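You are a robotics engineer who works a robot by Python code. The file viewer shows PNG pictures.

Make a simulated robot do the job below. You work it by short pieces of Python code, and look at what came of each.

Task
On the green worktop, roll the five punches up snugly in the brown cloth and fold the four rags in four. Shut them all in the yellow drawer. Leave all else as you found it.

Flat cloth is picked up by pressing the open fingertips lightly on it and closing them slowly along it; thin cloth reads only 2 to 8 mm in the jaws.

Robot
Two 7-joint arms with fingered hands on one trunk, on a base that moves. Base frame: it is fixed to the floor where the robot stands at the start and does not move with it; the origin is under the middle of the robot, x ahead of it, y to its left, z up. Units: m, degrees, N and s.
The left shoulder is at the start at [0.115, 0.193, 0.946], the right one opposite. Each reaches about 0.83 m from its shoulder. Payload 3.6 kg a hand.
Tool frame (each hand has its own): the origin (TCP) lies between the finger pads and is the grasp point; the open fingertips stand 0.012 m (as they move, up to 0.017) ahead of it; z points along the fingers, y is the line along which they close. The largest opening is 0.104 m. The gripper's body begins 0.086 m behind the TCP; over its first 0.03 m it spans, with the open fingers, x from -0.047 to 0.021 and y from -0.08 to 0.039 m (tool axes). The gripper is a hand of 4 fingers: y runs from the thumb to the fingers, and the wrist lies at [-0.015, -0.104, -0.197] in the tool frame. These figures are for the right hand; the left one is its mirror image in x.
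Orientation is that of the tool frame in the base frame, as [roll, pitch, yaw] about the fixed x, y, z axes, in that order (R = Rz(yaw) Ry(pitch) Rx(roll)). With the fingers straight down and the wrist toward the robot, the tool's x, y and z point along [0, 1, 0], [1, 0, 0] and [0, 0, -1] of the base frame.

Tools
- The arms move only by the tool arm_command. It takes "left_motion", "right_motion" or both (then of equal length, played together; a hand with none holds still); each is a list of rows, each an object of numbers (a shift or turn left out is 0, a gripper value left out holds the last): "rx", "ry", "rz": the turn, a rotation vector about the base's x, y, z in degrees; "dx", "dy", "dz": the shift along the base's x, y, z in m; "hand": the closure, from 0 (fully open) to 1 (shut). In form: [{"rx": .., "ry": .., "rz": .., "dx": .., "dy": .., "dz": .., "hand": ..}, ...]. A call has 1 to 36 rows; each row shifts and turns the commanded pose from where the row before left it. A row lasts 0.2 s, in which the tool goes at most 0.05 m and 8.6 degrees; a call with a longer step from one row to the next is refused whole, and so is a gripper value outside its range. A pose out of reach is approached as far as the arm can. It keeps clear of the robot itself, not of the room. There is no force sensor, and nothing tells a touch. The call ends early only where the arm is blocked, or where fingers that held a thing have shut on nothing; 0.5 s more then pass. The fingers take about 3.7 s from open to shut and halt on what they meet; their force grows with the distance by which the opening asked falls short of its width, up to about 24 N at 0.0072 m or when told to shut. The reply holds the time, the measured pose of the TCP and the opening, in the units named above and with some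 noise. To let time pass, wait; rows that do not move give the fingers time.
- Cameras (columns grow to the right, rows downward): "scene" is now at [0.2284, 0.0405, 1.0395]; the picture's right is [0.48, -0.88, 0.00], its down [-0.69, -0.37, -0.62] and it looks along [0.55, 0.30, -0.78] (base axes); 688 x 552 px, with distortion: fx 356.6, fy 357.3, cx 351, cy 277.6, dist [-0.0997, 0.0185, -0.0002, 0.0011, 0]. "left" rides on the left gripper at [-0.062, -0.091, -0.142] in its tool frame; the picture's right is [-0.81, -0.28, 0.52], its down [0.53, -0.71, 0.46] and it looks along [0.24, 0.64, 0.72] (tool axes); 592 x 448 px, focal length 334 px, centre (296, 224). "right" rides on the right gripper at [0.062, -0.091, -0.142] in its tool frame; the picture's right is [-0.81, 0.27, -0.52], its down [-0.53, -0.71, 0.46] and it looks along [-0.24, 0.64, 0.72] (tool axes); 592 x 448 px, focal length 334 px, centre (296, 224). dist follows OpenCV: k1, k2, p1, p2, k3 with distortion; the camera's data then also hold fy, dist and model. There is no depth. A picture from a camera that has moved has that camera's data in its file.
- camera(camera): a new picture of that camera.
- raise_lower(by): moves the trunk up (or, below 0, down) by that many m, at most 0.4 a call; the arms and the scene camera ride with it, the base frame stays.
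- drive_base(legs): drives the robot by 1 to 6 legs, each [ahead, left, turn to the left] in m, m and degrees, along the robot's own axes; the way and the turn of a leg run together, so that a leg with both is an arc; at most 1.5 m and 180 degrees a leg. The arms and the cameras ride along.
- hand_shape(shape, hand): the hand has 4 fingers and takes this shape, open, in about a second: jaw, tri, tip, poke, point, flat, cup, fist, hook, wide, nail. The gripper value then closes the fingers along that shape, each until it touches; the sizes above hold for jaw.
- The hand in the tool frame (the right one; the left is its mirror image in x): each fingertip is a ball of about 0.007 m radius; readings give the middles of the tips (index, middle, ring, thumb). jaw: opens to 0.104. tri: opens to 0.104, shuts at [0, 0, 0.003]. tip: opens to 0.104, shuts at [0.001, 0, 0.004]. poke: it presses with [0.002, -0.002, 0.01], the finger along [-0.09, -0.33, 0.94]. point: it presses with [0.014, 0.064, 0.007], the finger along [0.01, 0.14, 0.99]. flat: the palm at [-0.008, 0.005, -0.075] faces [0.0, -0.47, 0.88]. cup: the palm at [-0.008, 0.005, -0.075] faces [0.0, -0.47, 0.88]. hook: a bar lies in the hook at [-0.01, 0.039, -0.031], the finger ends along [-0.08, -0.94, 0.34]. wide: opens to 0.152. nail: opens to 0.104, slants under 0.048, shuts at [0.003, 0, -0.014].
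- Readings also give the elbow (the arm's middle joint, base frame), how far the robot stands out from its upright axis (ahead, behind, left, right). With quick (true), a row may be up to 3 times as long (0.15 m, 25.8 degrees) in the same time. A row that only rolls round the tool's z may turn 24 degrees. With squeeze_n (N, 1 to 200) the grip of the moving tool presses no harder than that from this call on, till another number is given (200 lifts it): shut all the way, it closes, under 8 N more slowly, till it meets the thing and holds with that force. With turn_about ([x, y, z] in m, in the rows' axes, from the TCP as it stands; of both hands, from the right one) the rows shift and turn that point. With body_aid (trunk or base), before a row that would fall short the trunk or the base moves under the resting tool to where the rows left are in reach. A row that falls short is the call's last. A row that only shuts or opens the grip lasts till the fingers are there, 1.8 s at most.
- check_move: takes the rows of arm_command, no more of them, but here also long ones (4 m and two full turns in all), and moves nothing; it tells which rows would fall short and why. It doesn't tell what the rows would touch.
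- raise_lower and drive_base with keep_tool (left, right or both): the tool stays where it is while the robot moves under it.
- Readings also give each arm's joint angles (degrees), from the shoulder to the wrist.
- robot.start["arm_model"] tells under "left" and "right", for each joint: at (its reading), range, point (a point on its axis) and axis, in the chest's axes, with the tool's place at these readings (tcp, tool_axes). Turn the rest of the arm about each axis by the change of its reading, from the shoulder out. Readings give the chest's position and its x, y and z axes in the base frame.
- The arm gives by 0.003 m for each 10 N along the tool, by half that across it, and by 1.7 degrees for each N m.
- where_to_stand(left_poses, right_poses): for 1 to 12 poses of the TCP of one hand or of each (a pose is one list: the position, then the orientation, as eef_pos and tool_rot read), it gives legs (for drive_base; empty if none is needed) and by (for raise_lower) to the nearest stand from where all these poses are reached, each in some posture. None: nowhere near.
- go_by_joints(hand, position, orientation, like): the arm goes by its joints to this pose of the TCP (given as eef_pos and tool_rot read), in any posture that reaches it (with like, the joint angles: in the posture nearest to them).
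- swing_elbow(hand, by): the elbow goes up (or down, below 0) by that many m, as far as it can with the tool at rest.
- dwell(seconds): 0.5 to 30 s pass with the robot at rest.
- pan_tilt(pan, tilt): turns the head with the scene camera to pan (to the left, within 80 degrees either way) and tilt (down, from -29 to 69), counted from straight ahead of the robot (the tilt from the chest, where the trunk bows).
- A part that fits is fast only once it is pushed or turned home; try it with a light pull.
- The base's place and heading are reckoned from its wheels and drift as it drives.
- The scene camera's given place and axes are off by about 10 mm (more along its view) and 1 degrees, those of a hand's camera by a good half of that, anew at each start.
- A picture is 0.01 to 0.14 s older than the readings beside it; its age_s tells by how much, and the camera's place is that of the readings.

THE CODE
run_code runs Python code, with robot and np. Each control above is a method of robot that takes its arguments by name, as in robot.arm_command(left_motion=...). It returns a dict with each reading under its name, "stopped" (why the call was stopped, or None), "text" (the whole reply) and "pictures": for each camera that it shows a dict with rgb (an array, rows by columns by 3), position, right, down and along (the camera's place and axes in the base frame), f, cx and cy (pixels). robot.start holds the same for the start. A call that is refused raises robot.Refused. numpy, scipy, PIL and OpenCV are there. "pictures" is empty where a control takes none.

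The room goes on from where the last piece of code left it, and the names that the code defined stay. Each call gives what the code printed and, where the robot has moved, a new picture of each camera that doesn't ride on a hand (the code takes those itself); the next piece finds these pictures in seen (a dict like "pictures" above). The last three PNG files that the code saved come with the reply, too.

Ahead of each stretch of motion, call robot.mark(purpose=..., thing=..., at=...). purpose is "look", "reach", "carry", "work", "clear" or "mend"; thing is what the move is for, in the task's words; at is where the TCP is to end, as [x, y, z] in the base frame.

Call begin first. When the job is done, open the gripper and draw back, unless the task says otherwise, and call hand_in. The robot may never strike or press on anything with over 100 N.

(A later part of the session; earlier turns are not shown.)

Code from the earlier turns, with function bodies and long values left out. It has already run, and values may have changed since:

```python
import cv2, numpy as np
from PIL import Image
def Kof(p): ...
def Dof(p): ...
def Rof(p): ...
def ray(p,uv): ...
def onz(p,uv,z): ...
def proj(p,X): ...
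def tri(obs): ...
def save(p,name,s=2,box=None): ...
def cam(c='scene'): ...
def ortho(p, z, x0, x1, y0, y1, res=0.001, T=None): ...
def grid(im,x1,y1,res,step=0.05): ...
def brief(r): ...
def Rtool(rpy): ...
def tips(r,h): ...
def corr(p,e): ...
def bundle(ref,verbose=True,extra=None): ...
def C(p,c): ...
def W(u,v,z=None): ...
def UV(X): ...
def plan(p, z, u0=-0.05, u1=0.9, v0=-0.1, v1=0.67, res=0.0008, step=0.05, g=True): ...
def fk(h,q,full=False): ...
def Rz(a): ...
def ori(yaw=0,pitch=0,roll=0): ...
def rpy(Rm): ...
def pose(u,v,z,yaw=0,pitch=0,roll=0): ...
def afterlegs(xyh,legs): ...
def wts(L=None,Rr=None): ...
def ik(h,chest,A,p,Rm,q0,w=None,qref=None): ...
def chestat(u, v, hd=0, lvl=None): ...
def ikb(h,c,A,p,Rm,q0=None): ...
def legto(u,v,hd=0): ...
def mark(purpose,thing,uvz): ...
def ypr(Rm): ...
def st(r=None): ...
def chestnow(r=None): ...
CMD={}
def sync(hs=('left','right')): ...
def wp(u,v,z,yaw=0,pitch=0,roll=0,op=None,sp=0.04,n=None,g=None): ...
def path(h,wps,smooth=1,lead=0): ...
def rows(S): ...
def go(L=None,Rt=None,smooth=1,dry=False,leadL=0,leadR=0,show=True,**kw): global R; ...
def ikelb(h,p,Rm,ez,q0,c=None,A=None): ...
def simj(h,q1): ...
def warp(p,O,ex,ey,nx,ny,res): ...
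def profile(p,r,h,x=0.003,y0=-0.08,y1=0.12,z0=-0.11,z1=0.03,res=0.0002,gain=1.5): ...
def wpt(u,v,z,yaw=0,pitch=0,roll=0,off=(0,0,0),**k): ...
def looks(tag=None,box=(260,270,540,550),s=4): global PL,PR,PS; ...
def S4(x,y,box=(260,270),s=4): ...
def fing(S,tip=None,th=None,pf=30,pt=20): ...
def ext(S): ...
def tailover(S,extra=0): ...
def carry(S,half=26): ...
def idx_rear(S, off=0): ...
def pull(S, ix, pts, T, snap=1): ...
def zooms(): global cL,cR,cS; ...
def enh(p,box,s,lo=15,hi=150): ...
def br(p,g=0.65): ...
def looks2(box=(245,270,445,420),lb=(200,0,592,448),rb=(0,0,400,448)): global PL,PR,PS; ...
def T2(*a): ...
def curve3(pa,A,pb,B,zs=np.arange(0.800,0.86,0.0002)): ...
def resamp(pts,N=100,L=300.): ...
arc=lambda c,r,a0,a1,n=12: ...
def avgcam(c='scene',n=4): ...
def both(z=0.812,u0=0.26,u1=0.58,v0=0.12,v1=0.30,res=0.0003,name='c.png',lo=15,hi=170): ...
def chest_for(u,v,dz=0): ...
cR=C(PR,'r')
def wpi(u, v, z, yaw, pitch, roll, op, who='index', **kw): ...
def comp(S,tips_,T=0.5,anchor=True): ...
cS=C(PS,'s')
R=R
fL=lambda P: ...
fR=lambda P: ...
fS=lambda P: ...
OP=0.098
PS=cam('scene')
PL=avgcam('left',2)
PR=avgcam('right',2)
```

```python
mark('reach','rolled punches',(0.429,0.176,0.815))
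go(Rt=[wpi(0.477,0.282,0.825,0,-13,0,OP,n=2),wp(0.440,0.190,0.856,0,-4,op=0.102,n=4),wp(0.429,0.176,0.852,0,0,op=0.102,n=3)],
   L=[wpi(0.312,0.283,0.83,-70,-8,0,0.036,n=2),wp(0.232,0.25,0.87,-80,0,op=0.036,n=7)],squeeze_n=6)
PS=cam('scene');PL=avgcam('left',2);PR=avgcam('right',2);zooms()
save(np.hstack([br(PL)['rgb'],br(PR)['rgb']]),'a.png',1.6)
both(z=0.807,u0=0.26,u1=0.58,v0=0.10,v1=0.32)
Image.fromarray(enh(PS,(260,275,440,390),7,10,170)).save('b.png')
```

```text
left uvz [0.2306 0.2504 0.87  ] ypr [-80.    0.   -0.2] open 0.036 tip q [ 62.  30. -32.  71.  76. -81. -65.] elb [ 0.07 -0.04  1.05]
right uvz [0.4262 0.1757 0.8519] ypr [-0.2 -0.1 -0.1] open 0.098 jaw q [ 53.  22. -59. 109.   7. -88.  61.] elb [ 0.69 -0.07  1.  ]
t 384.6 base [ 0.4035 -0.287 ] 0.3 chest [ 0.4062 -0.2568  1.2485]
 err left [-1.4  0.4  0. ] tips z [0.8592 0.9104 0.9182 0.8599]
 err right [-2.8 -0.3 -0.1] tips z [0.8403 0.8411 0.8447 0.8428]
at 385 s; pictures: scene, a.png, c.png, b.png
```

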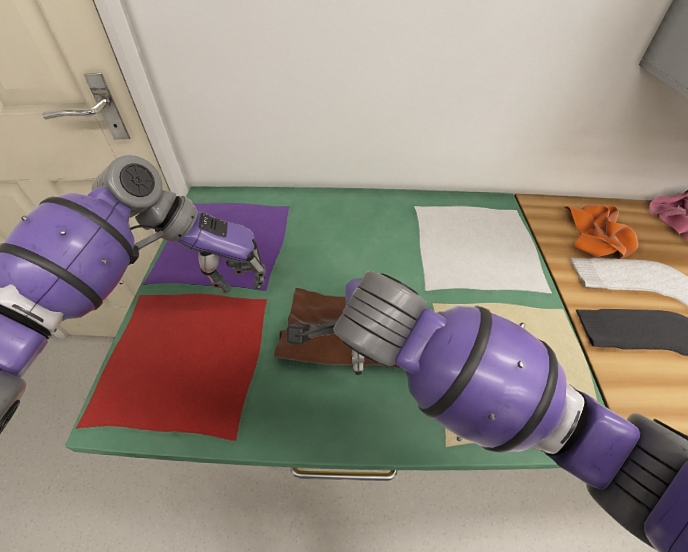

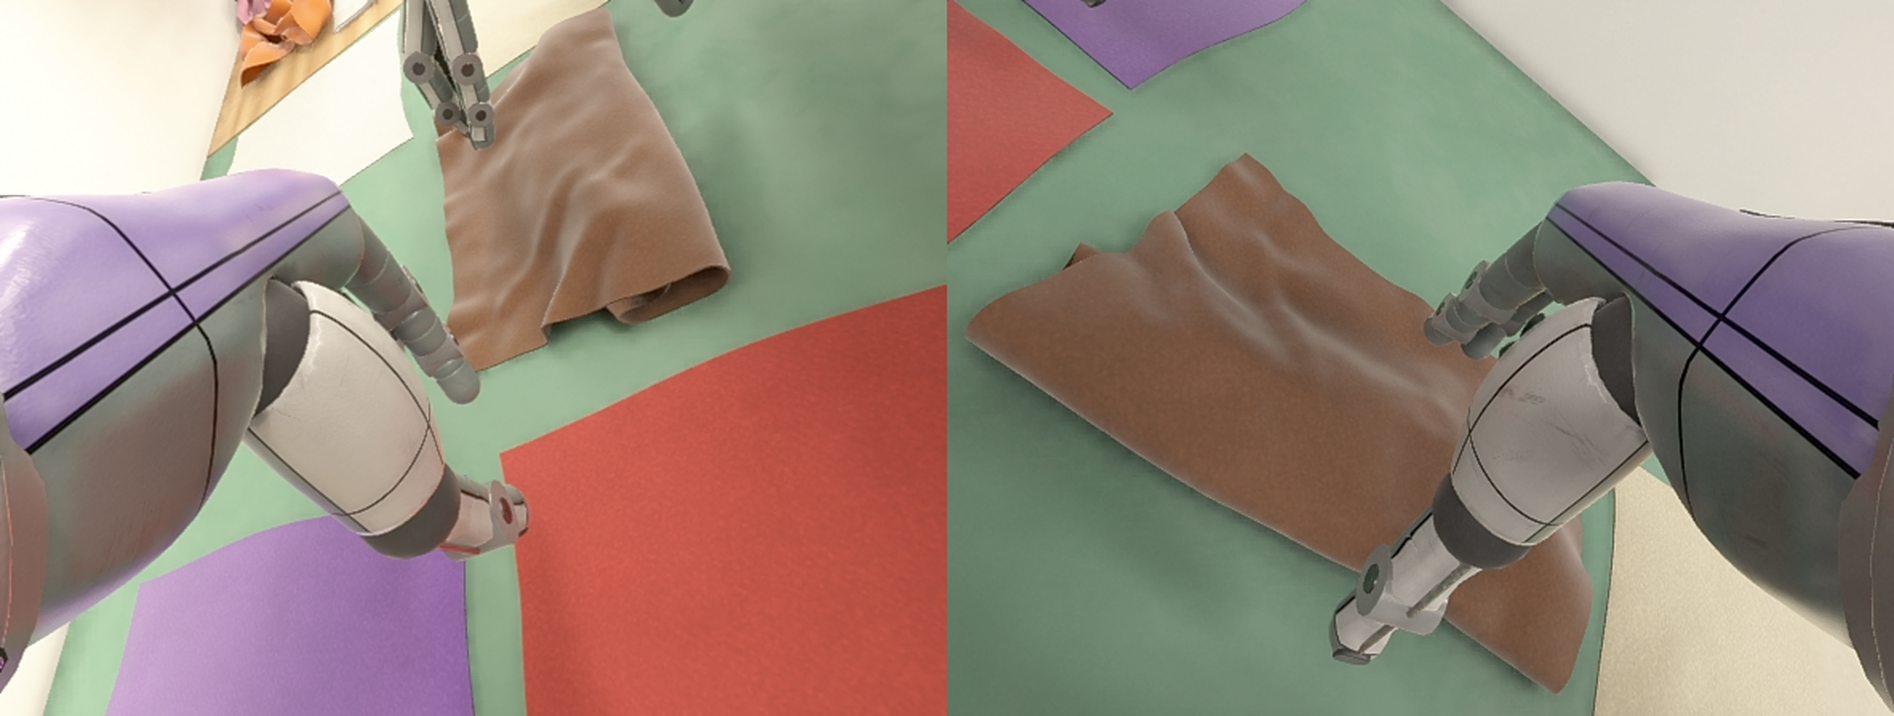

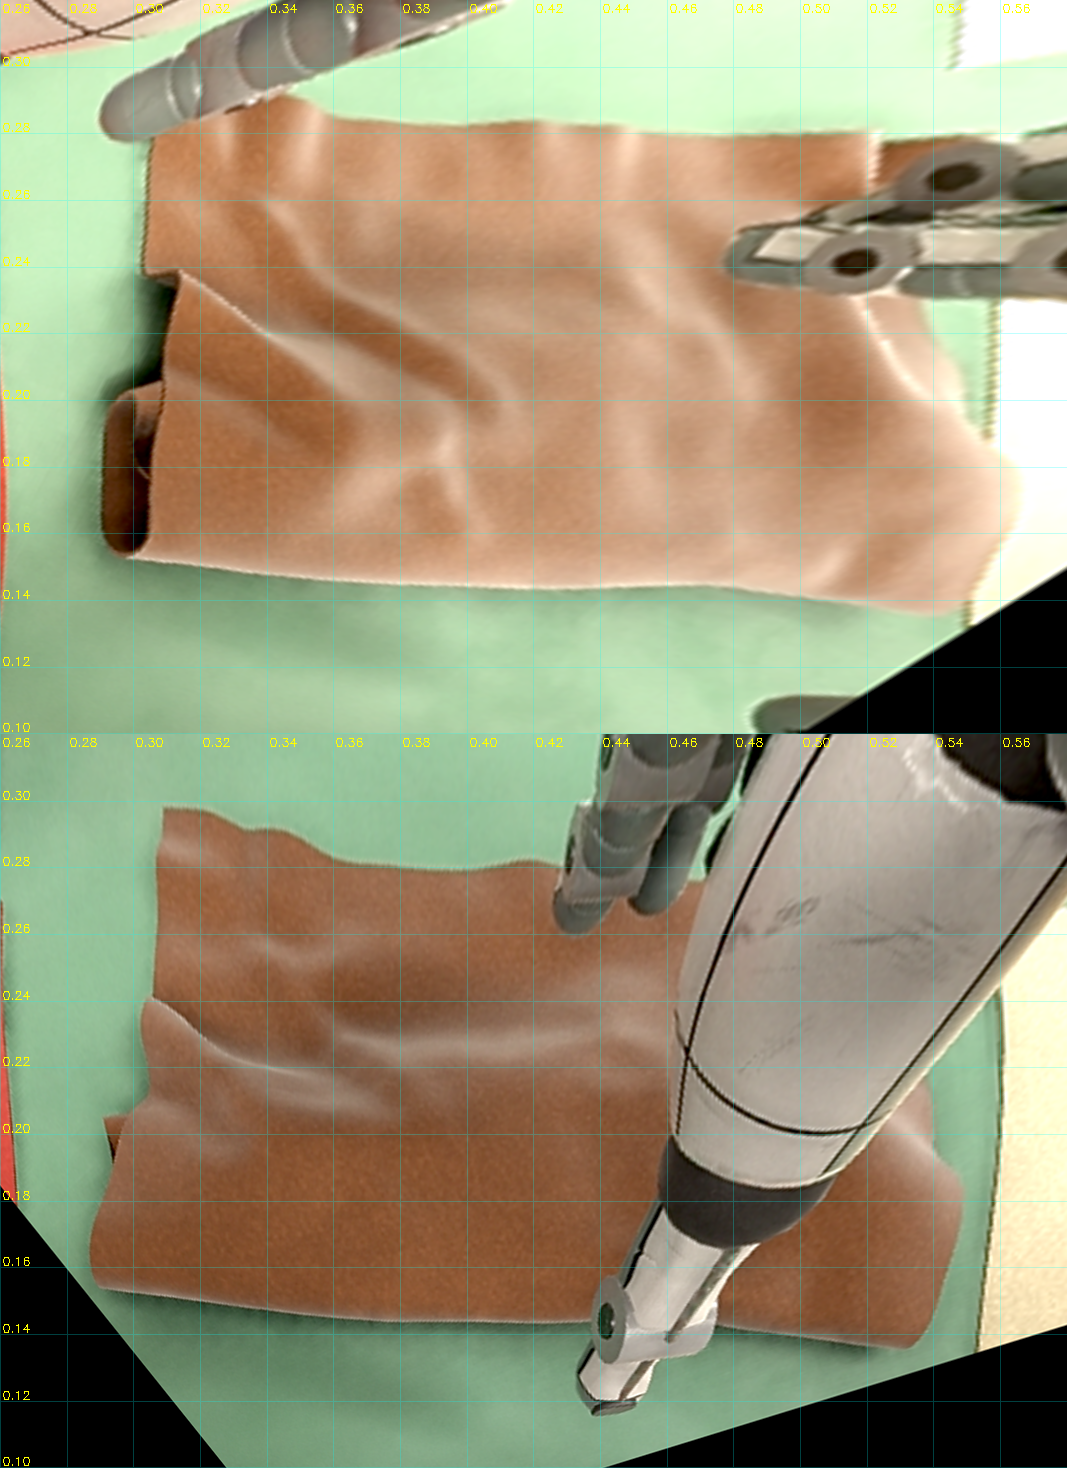

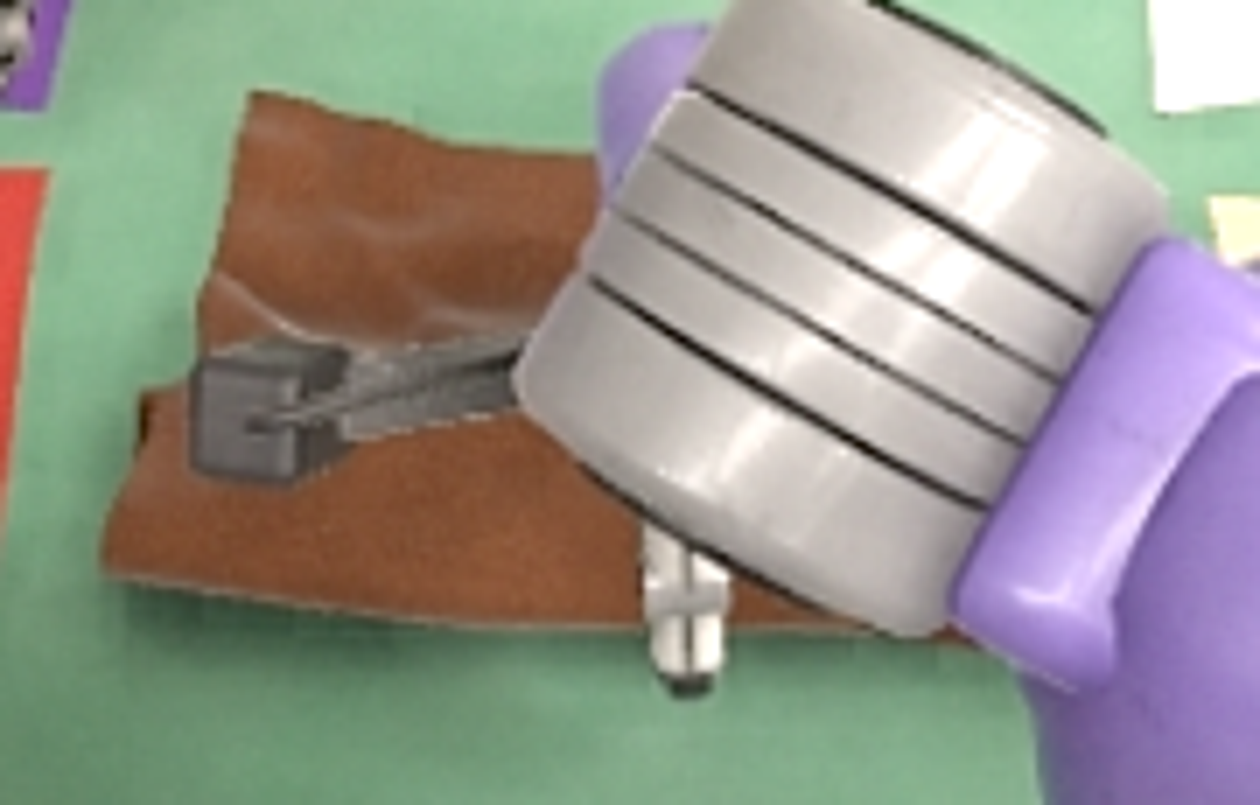

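```python
sync(['right']);CMD['right'][2]=1-0.102/0.104
go(Rt=[wp(0.437,0.180,0.832,0,1.8,op=0.090,n=3),wp(0.437,0.180,0.8122,0,1.8,op=0.090,n=4)],squeeze_n=6,show=True)
go(Rt=[wp(0.437,0.179,0.8122,0,1.8,op=0.06,n=6),wp(0.437,0.179,0.8122,0,1.8,g=1,n=2)],squeeze_n=6)
print(R['right_fingertips'])
PS=cam('scene');PL=avgcam('left',1);PR=avgcam('right',1);zooms()
save(np.hstack([br(PL)['rgb'],br(PR)['rgb']]),'a.png',1.6)
```

```text
left uvz [0.2311 0.2506 0.8702] ypr [-79.9   0.   -0.2] open 0.036 tip q [ 62.  30. -32.  71.  76. -81. -65.] elb [ 0.07 -0.04  1.05]
right uvz [0.4373 0.1802 0.8121] ypr [-0.2  1.9 -0.1] open 0.0919 jaw q [ 50.  24. -61. 105.   3. -80.  64.] elb [ 0.7  -0.08  0.99]
t 386.5 base [ 0.4035 -0.287 ] 0.3 chest [ 0.4063 -0.2568  1.2484]
 err right [ 0.3  0.2 -0.1] tips z [0.8003 0.8033 0.8068 0.8004]
left uvz [0.2311 0.2506 0.8701] ypr [-79.9   0.   -0.2] open 0.036 tip q [ 62.  30. -32.  71.  76. -81. -65.] elb [ 0.07 -0.04  1.05]
right uvz [0.4372 0.1795 0.8131] ypr [-0.2  1.8 -0.1] open 0.0702 jaw q [ 50.  24. -61. 105.   3. -80.  64.] elb [ 0.7  -0.08  0.99]
t 389.1 base [ 0.4035 -0.287 ] 0.3 chest [ 0.4064 -0.2567  1.2484]
 err right [0.2 0.5 0.9] tips z [0.8033 0.8032 0.8071 0.8022]
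[[0.0057, 0.0409, 0.0041], [-0.0106, 0.0426, 0.0042], [-0.0279, 0.0408, 0.0002], [-0.0006, -0.0419, 0.0026]]
at 390 s; pictures: scene, a.png
```

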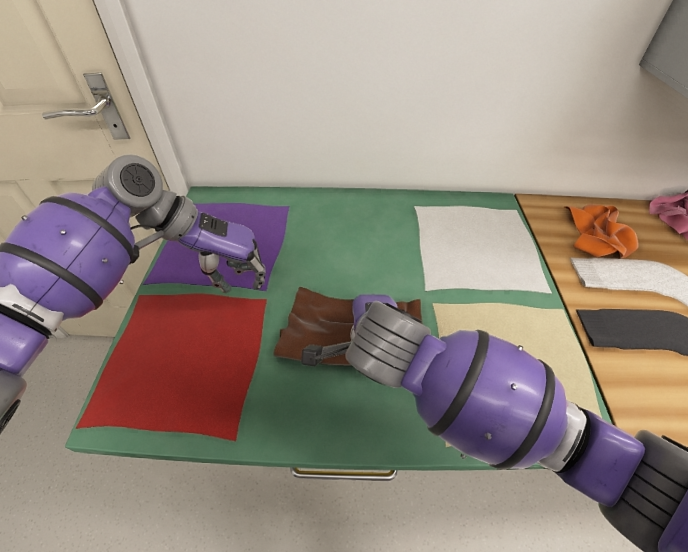

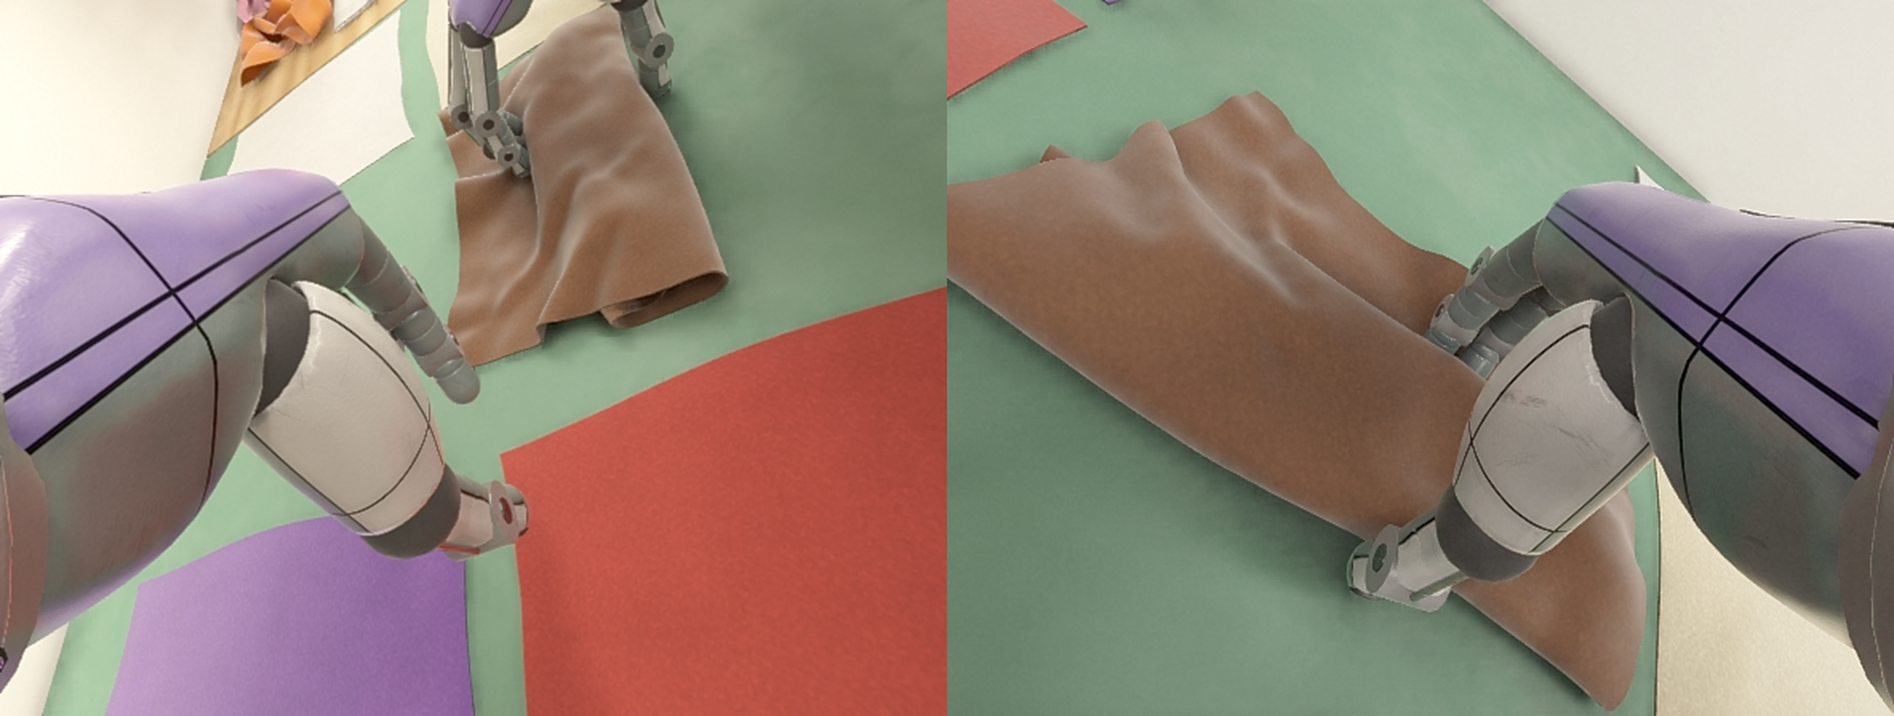

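```python
mark('work','lift the roll and lay it on its tail',(0.437,0.179,0.833))
go(Rt=[wp(0.437,0.179,0.825,0,1,g=1,n=6),wp(0.437,0.179,0.825,0,1,g=1,n=1)],squeeze_n=9)
print(R['right_fingertips'])
PS=cam('scene');PL=avgcam('left',1);PR=avgcam('right',1);zooms()
save(np.hstack([br(PL)['rgb'],br(PR)['rgb']]),'a.png',1.6)
```

```text
left uvz [0.231  0.2503 0.8703] ypr [-79.9   0.   -0.2] open 0.036 tip q [ 62.  30. -32.  71.  76. -81. -65.] elb [ 0.07 -0.04  1.05]
right uvz [0.4367 0.1786 0.8269] ypr [-0.1  1.3 -0.1] open 0.0493 jaw q [ 51.  24. -60. 107.   4. -82.  63.] elb [ 0.7  -0.08  0.99]
t 392.2 base [ 0.4035 -0.287 ] 0.3 chest [ 0.4063 -0.2572  1.2485]
 err right [-0.3 -0.4  1.9] tips z [0.8172 0.8165 0.8212 0.8163]
[[0.0056, 0.0286, 0.0034], [-0.0114, 0.0358, 0.0042], [-0.0277, 0.0299, -0.0007], [0.0014, -0.0315, 0.0029]]
at 394 s; pictures: scene, a.png
```

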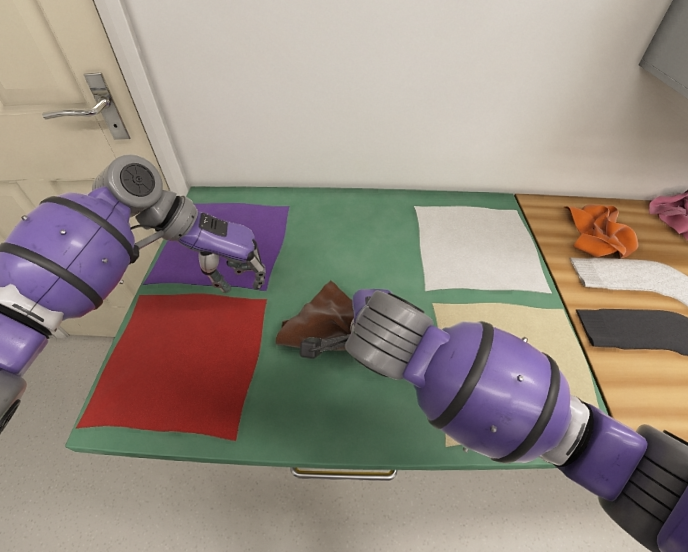

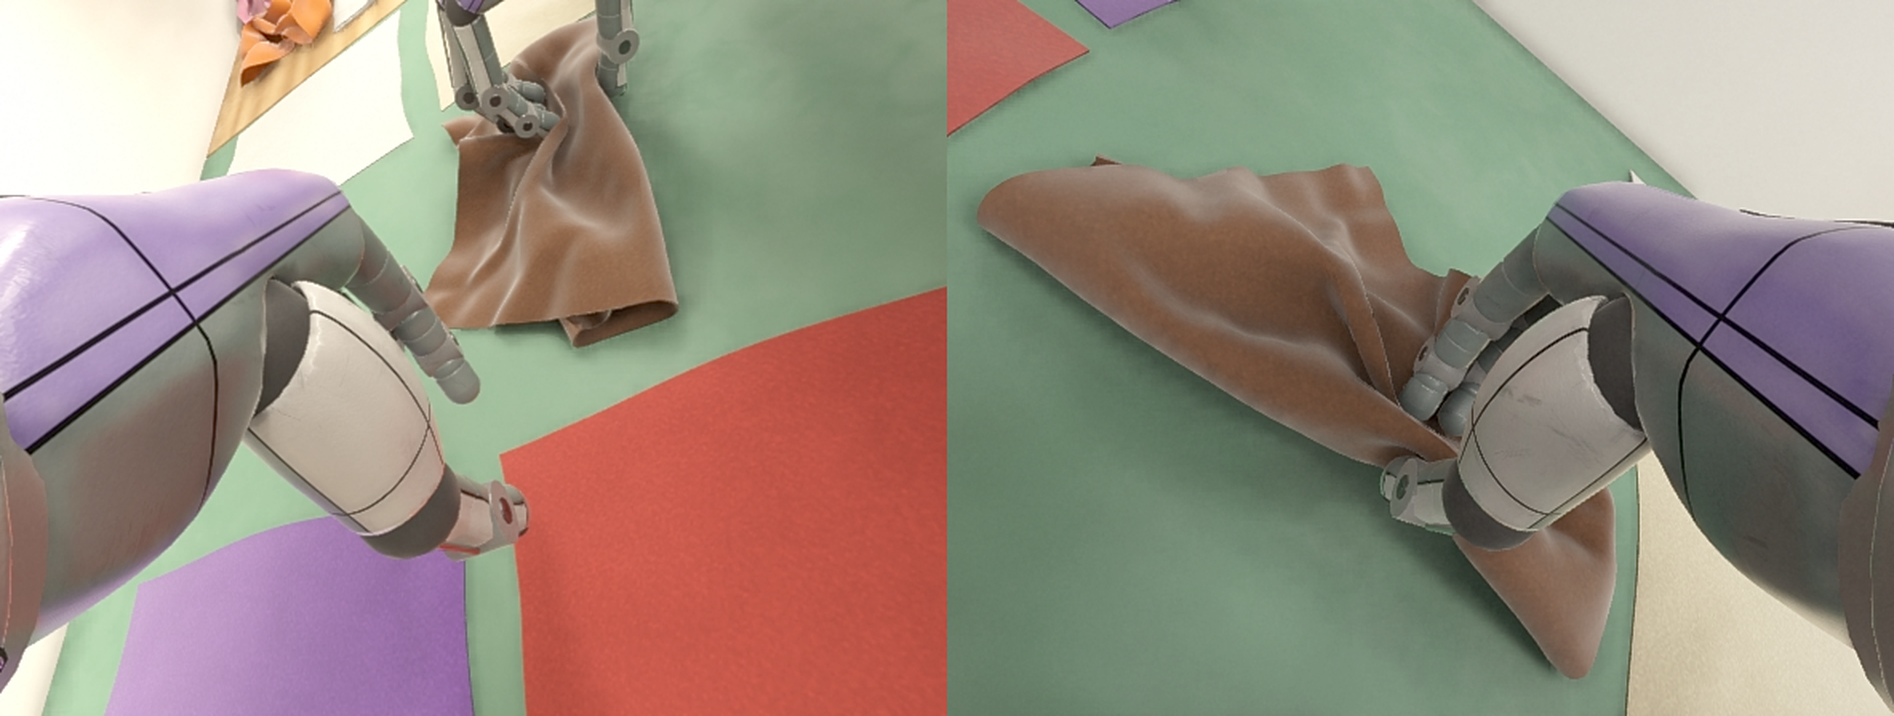

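```python
go(Rt=[wp(0.437,0.183,0.836,0,1,g=1,n=6),wp(0.437,0.183,0.836,0,1,g=1,n=2)],squeeze_n=11)
print(R['right_fingertips'])
PS=cam('scene');PL=avgcam('left',1);PR=avgcam('right',1);zooms()
Image.fromarray(enh(PL,(240,0,460,240),4,20,200)).save('a.png')
Image.fromarray(enh(PR,(0,60,500,448),2.4,20,170)).save('b.png')
```

```text
left uvz [0.2311 0.2506 0.8703] ypr [-79.9   0.   -0.2] open 0.036 tip q [ 62.  30. -32.  71.  76. -81. -65.] elb [ 0.07 -0.04  1.05]
right uvz [0.4372 0.1827 0.8352] ypr [-0.2  1.  -0.1] open 0.0049 jaw q [ 52.  24. -60. 107.   6. -83.  62.] elb [ 0.7  -0.07  1.  ]
t 397.4 base [ 0.4035 -0.287 ] 0.3 chest [ 0.4064 -0.2567  1.2484]
 err right [ 0.2 -0.3 -0.8] tips z [0.8248 0.8249 0.8277 0.8271]
[[0.0059, 0.0078, 0.0035], [-0.0118, 0.0078, 0.0034], [-0.0276, 0.0048, 0.0005], [0.0003, -0.0053, 0.001]]
at 398 s; pictures: scene, a.png, b.png
```

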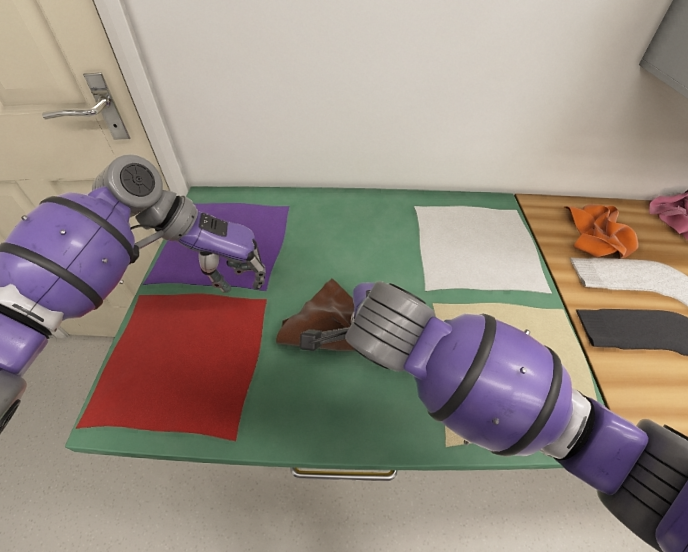

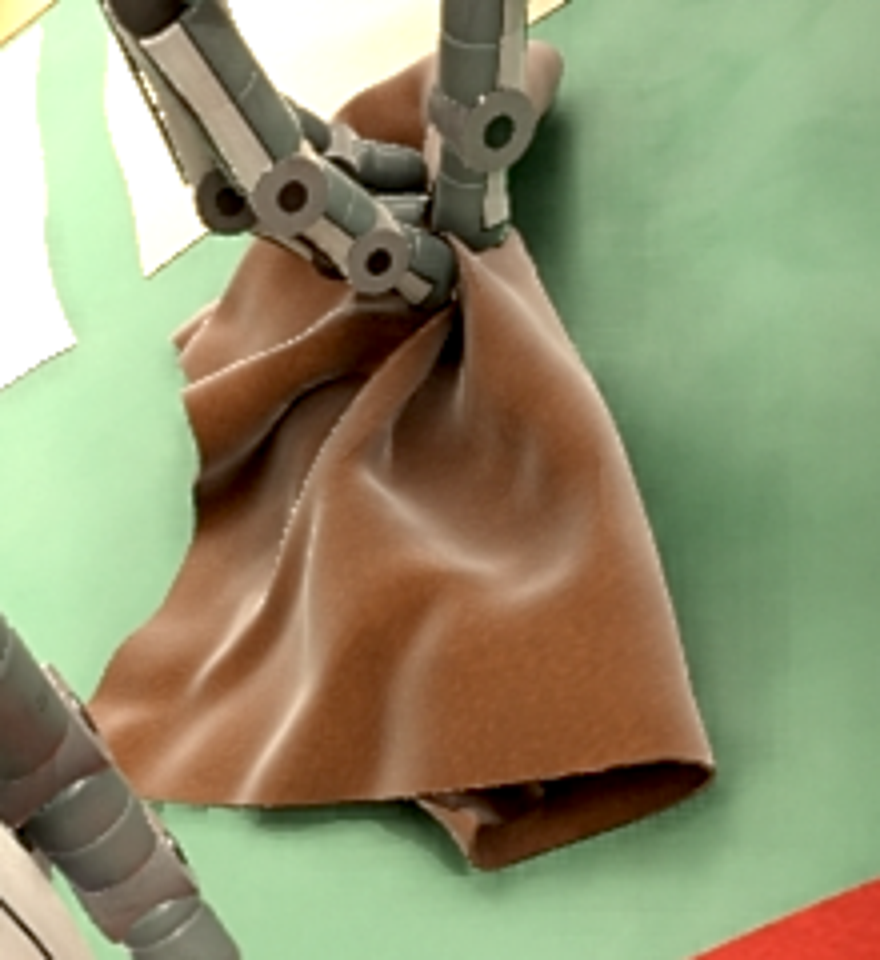

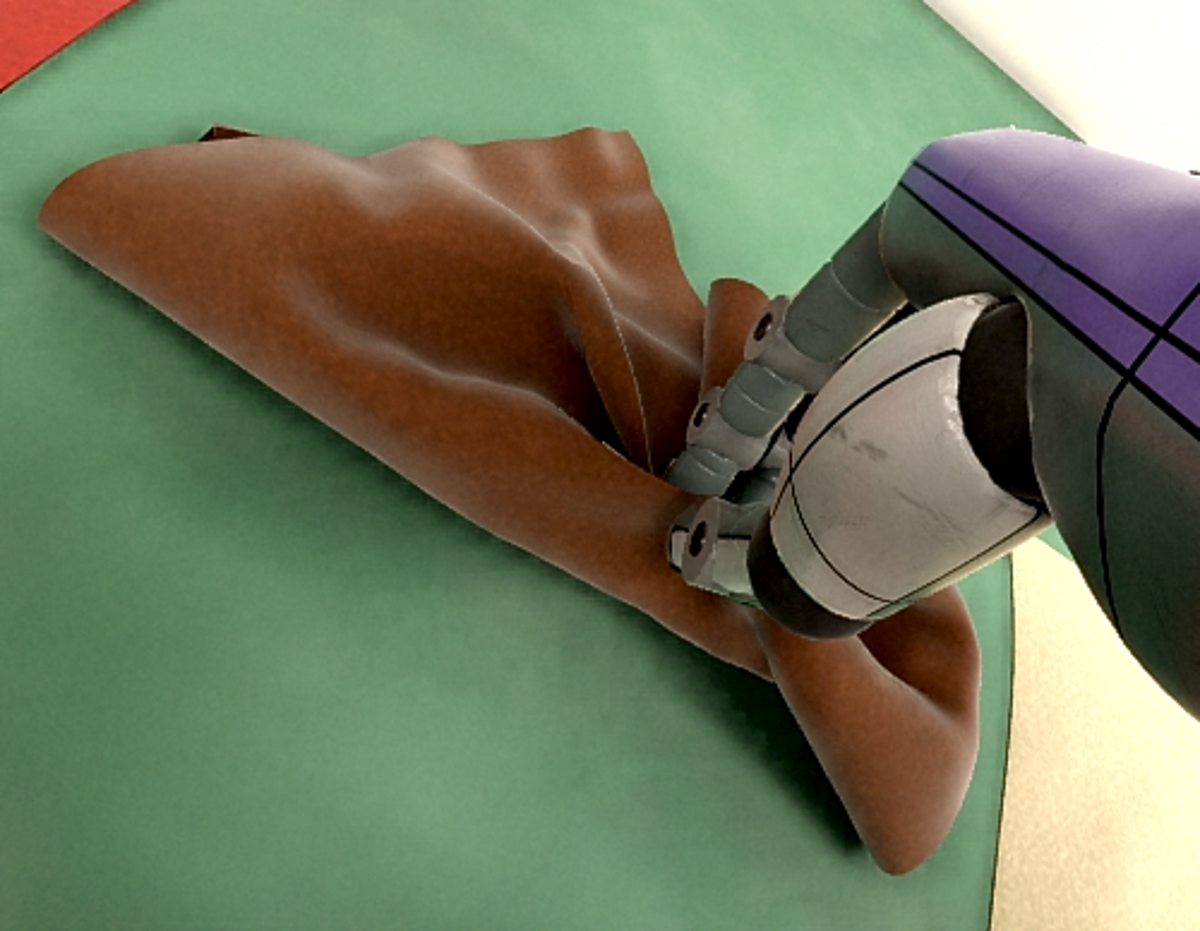

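```python
mark('mend','brown cloth',(0.455,0.20,0.872))
go(Rt=[wp(0.437,0.185,0.837,0,0,op=0.020,n=4),wp(0.437,0.186,0.839,0,0,op=0.024,n=1),wp(0.445,0.195,0.862,0,-4,op=0.024,n=3),wp(0.46,0.225,0.868,0,-8,op=0.024,n=3)],squeeze_n=6)
PS=avgcam('scene',2);PL=avgcam('left',2);PR=avgcam('right',2);zooms()
Image.fromarray(enh(PL,(240,0,460,240),4,20,200)).save('a.png')
both(z=0.807,u0=0.26,u1=0.58,v0=0.10,v1=0.32)
Image.fromarray(enh(PS,(260,265,440,380),7,10,170)).save('b.png')
```

```text
left uvz [0.2311 0.2506 0.8699] ypr [-79.9  -0.1  -0.1] open 0.036 tip q [ 62.  30. -32.  71.  76. -81. -65.] elb [ 0.07 -0.04  1.05]
right uvz [0.4602 0.2246 0.867 ] ypr [ 0.  -7.7 -0.1] open 0.0229 jaw q [ 61.  22. -54.  98.  22. -87.  53.] elb [ 0.7  -0.03  1.03]
t 400.2 base [ 0.4035 -0.287 ] 0.3 chest [ 0.4064 -0.2569  1.2491]
 err right [ 0.2 -0.4 -1. ] tips z [0.8541 0.8537 0.8571 0.8599]
at 400 s; pictures: scene, a.png, c.png, b.png
```

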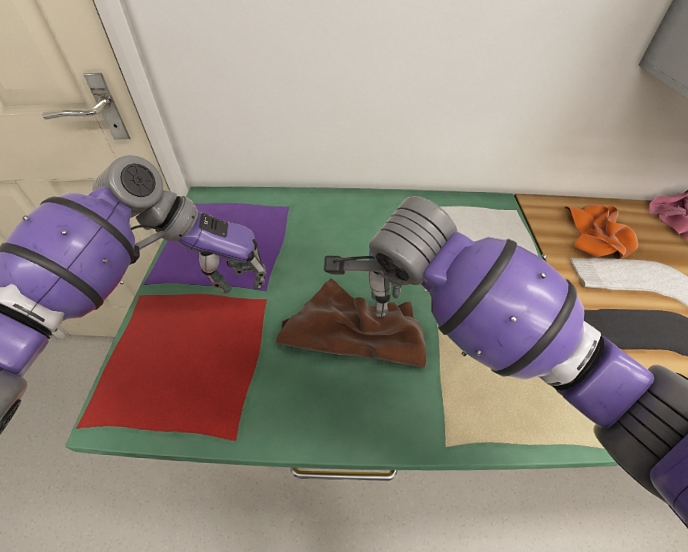

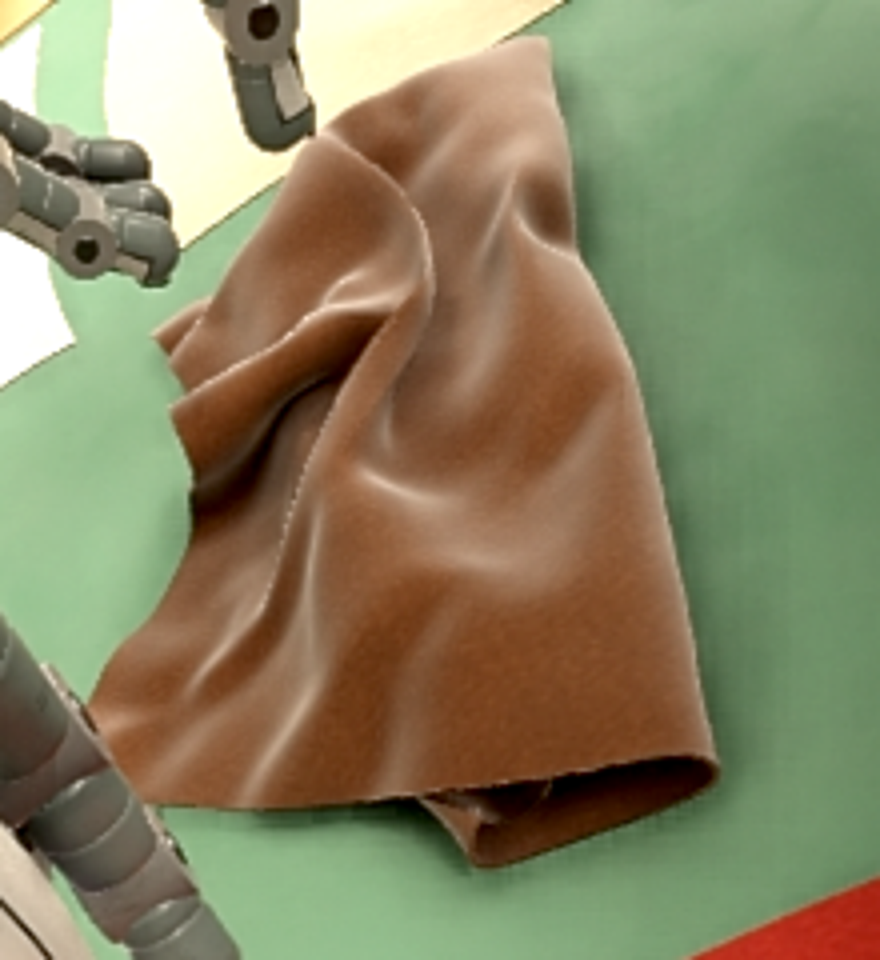

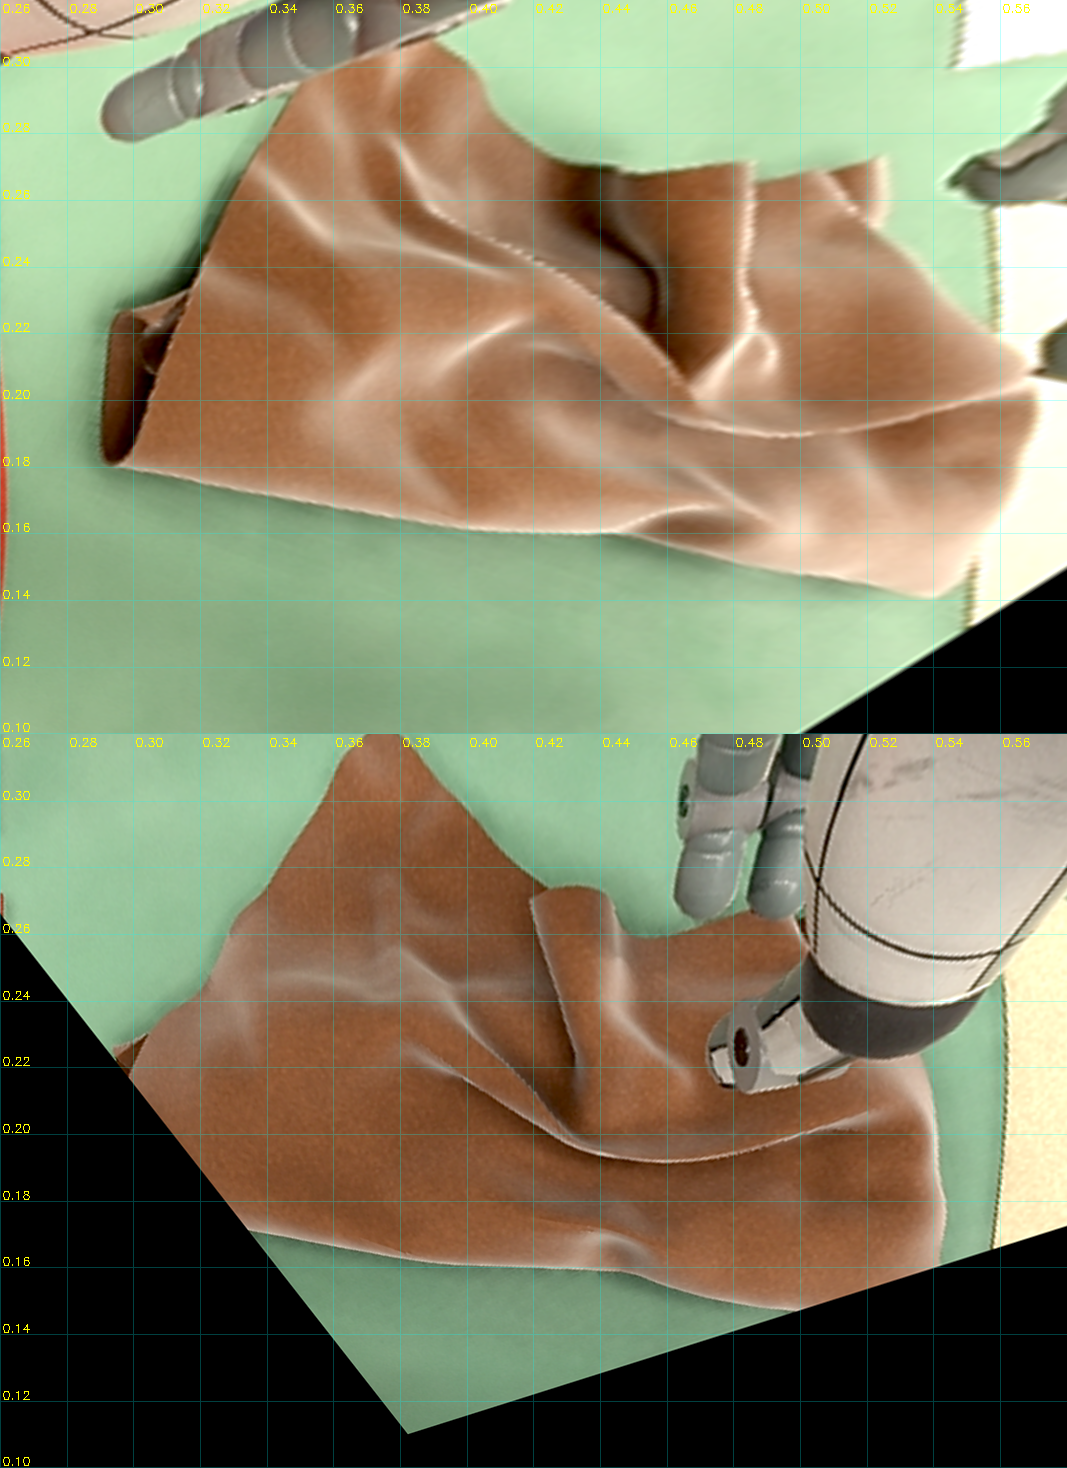

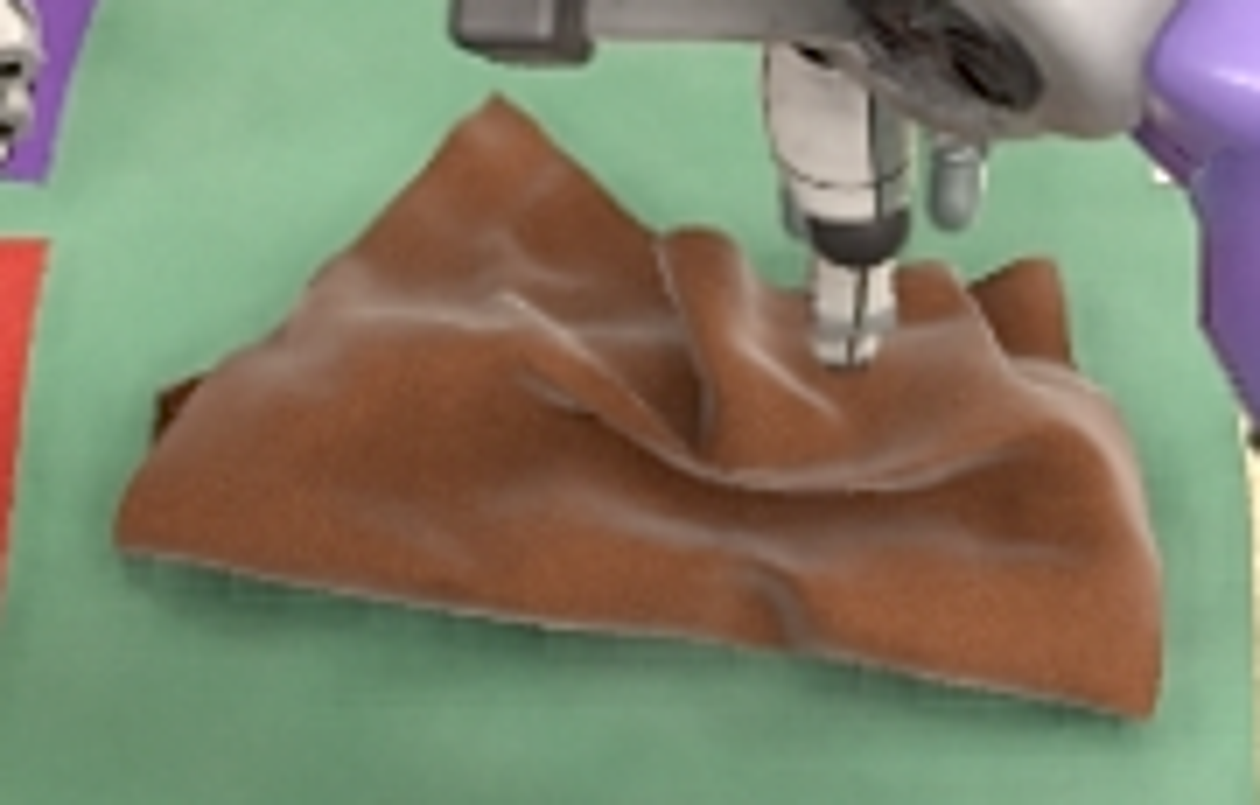

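```python
save(br(PR),'a.png',2)
print(UV(onz(cS,(331,278.1),0.803)),UV(onz(cS,(260+1057/7,265+262/7),0.803)))
im=plan(cR,0.803,0.30,0.56,0.18,0.36,res=0.00025,step=0.01);Image.fromarray(np.clip(im*1.4,0,255).astype(np.uint8)).save('c.png')
print(go(L=[wpi(0.372,0.312,0.83,-50,-10,0,0.036,n=8),wpi(0.372,0.312,0.8083,-50,-10,0,0.036,n=3),wpi(0.325,0.328,0.8083,-45,-10,0,0.036,n=8)],
  Rt=[wpi(0.468,0.253,0.83,0,-17,0,OP,n=8),wpi(0.468,0.253,0.8085,0,-17,0,OP,n=3),wpi(0.485,0.295,0.8085,0,-17,0,OP,n=8)],dry=True))
```

```text
[[0.3732 0.3267 0.803 ]] [[0.523  0.2723 0.803 ]]
rows 19 in reach
True
at 400 s; pictures: scene, a.png, c.png
```

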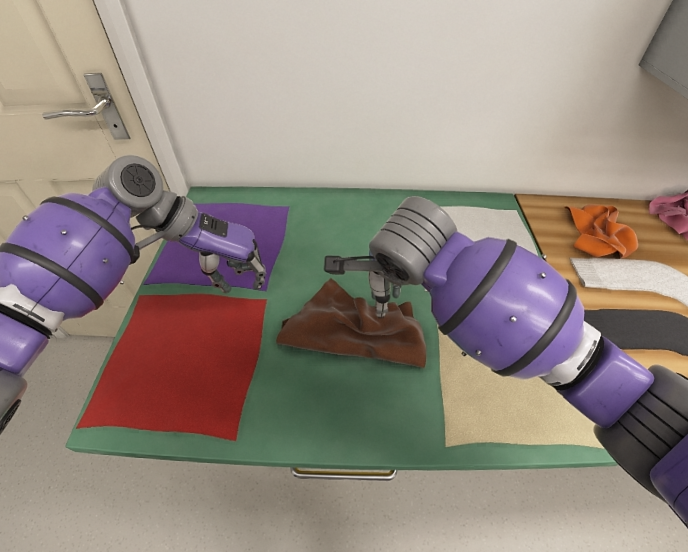

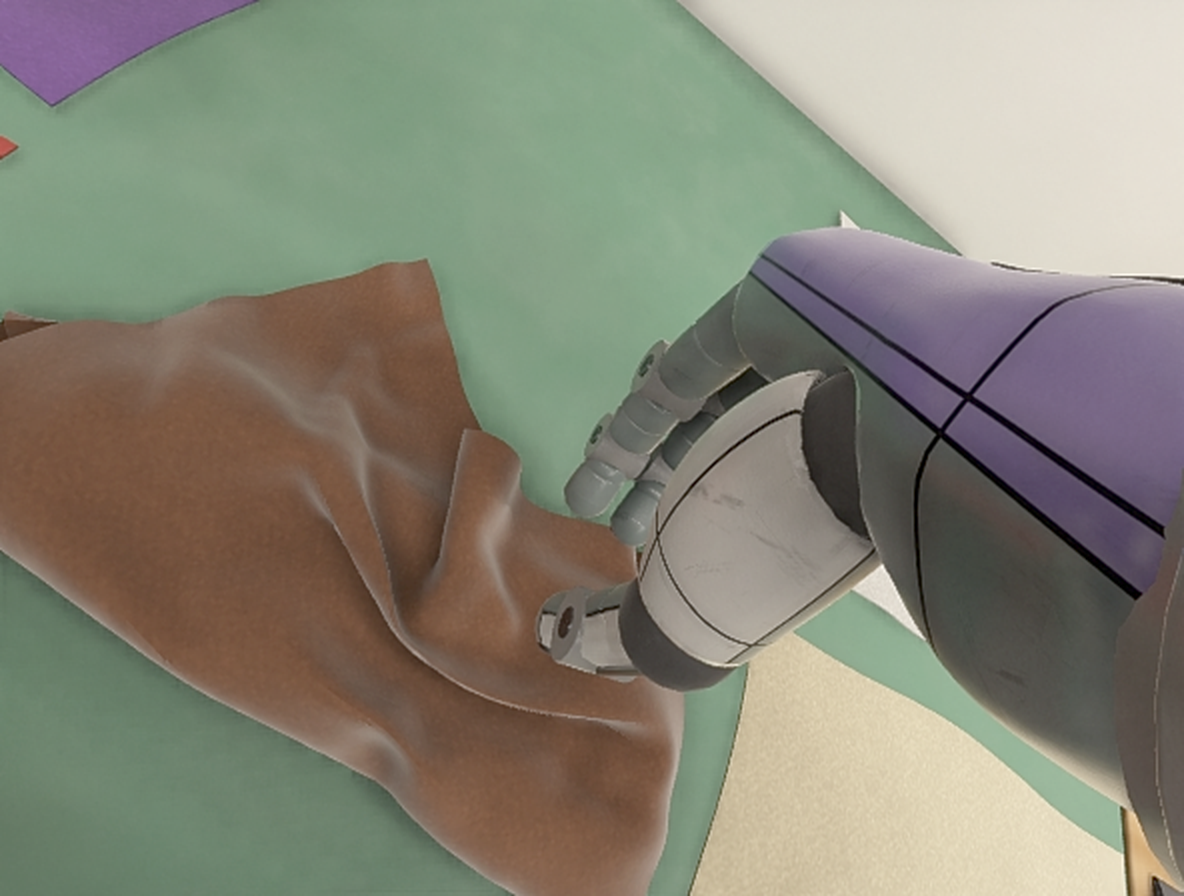

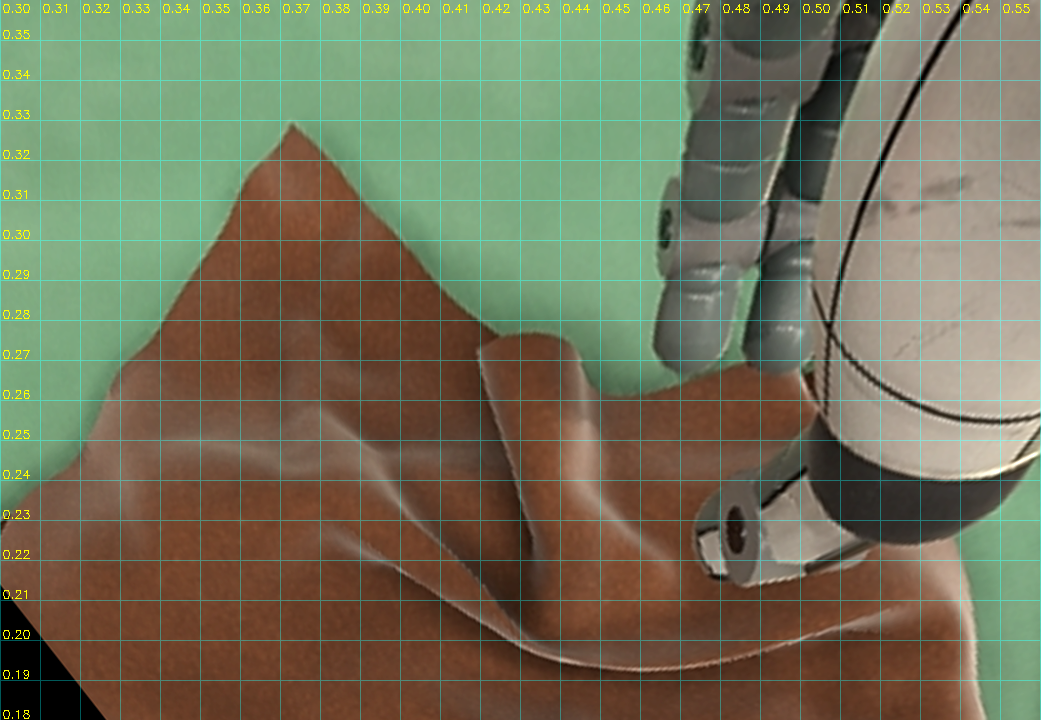

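```python
mark('mend','draw the brown cloth tight again',(0.482,0.238,0.828))
go(L=[wpi(0.365,0.310,0.85,-52,-10,0,0.036,n=9),wpi(0.373,0.315,0.825,-50,-10,0,0.036,n=5),wpi(0.373,0.315,0.8083,-50,-10,0,0.036,n=4),wpi(0.373,0.315,0.8083,-50,-10,0,0.036,n=1)],
   Rt=[wpi(0.465,0.254,0.852,0,-15,0,0.075,n=9),wpi(0.465,0.252,0.83,0,-17,0,OP,n=5),wpi(0.465,0.252,0.8083,0,-17,0,OP,n=4),wpi(0.465,0.252,0.8083,0,-17,0,OP,n=1)],squeeze_n=8)
go(L=[wpi(0.348,0.326,0.8083,-47,-10,0,0.036,n=4),wpi(0.327,0.329,0.8083,-45,-10,0,0.036,n=4)],Rt=[wpi(0.482,0.292,0.8083,0,-17,0,OP,n=8)],squeeze_n=8)
PS=avgcam('scene',2);PL=avgcam('left',2);PR=avgcam('right',2);zooms()
save(np.hstack([br(PL)['rgb'],br(PR)['rgb']]),'a.png',1.6)
both(z=0.807,u0=0.26,u1=0.58,v0=0.12,v1=0.35)
Image.fromarray(enh(PS,(260,265,440,380),7,10,170)).save('b.png')
```

```text
left uvz [0.3541 0.3005 0.817 ] ypr [-50.   -9.8  -0. ] open 0.0354 tip q [ 68.  11. -43.  57.  48. -66. -25.] elb [0.17 0.   1.05]
right uvz [0.4649 0.1999 0.8284] ypr [ -0.  -16.5   0. ] open 0.0948 jaw q [ 59.  22. -53.  93.  27. -87.  50.] elb [ 0.69 -0.04  1.02]
t 404.5 base [ 0.4035 -0.287 ] 0.3 chest [ 0.4063 -0.2571  1.2486]
 err left [-0.5  0.9  0.9] tips z [0.802  0.8574 0.8655 0.8112]
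 err right [-0.1  0.5  0.4] tips z [0.8013 0.8012 0.8043 0.8359]
left uvz [0.3097 0.3124 0.8171] ypr [-45.2  -9.7  -0.1] open 0.0354 tip q [ 68.  14. -41.  57.  48. -65. -25.] elb [0.15 0.   1.05]
right uvz [0.4812 0.2397 0.8284] ypr [ -0.  -16.6  -0. ] open 0.0951 jaw q [ 62.  20. -51.  84.  29. -83.  44.] elb [ 0.68 -0.02  1.03]
t 406.6 base [ 0.4035 -0.287 ] 0.3 chest [ 0.4064 -0.2572  1.2485]
 err left [-0.3  0.3  1. ] tips z [0.8022 0.8575 0.8657 0.8113]
 err right [-0.8  0.3  0.4] tips z [0.8013 0.8009 0.8042 0.836 ]
at 407 s; pictures: scene, a.png, c.png, b.png
```

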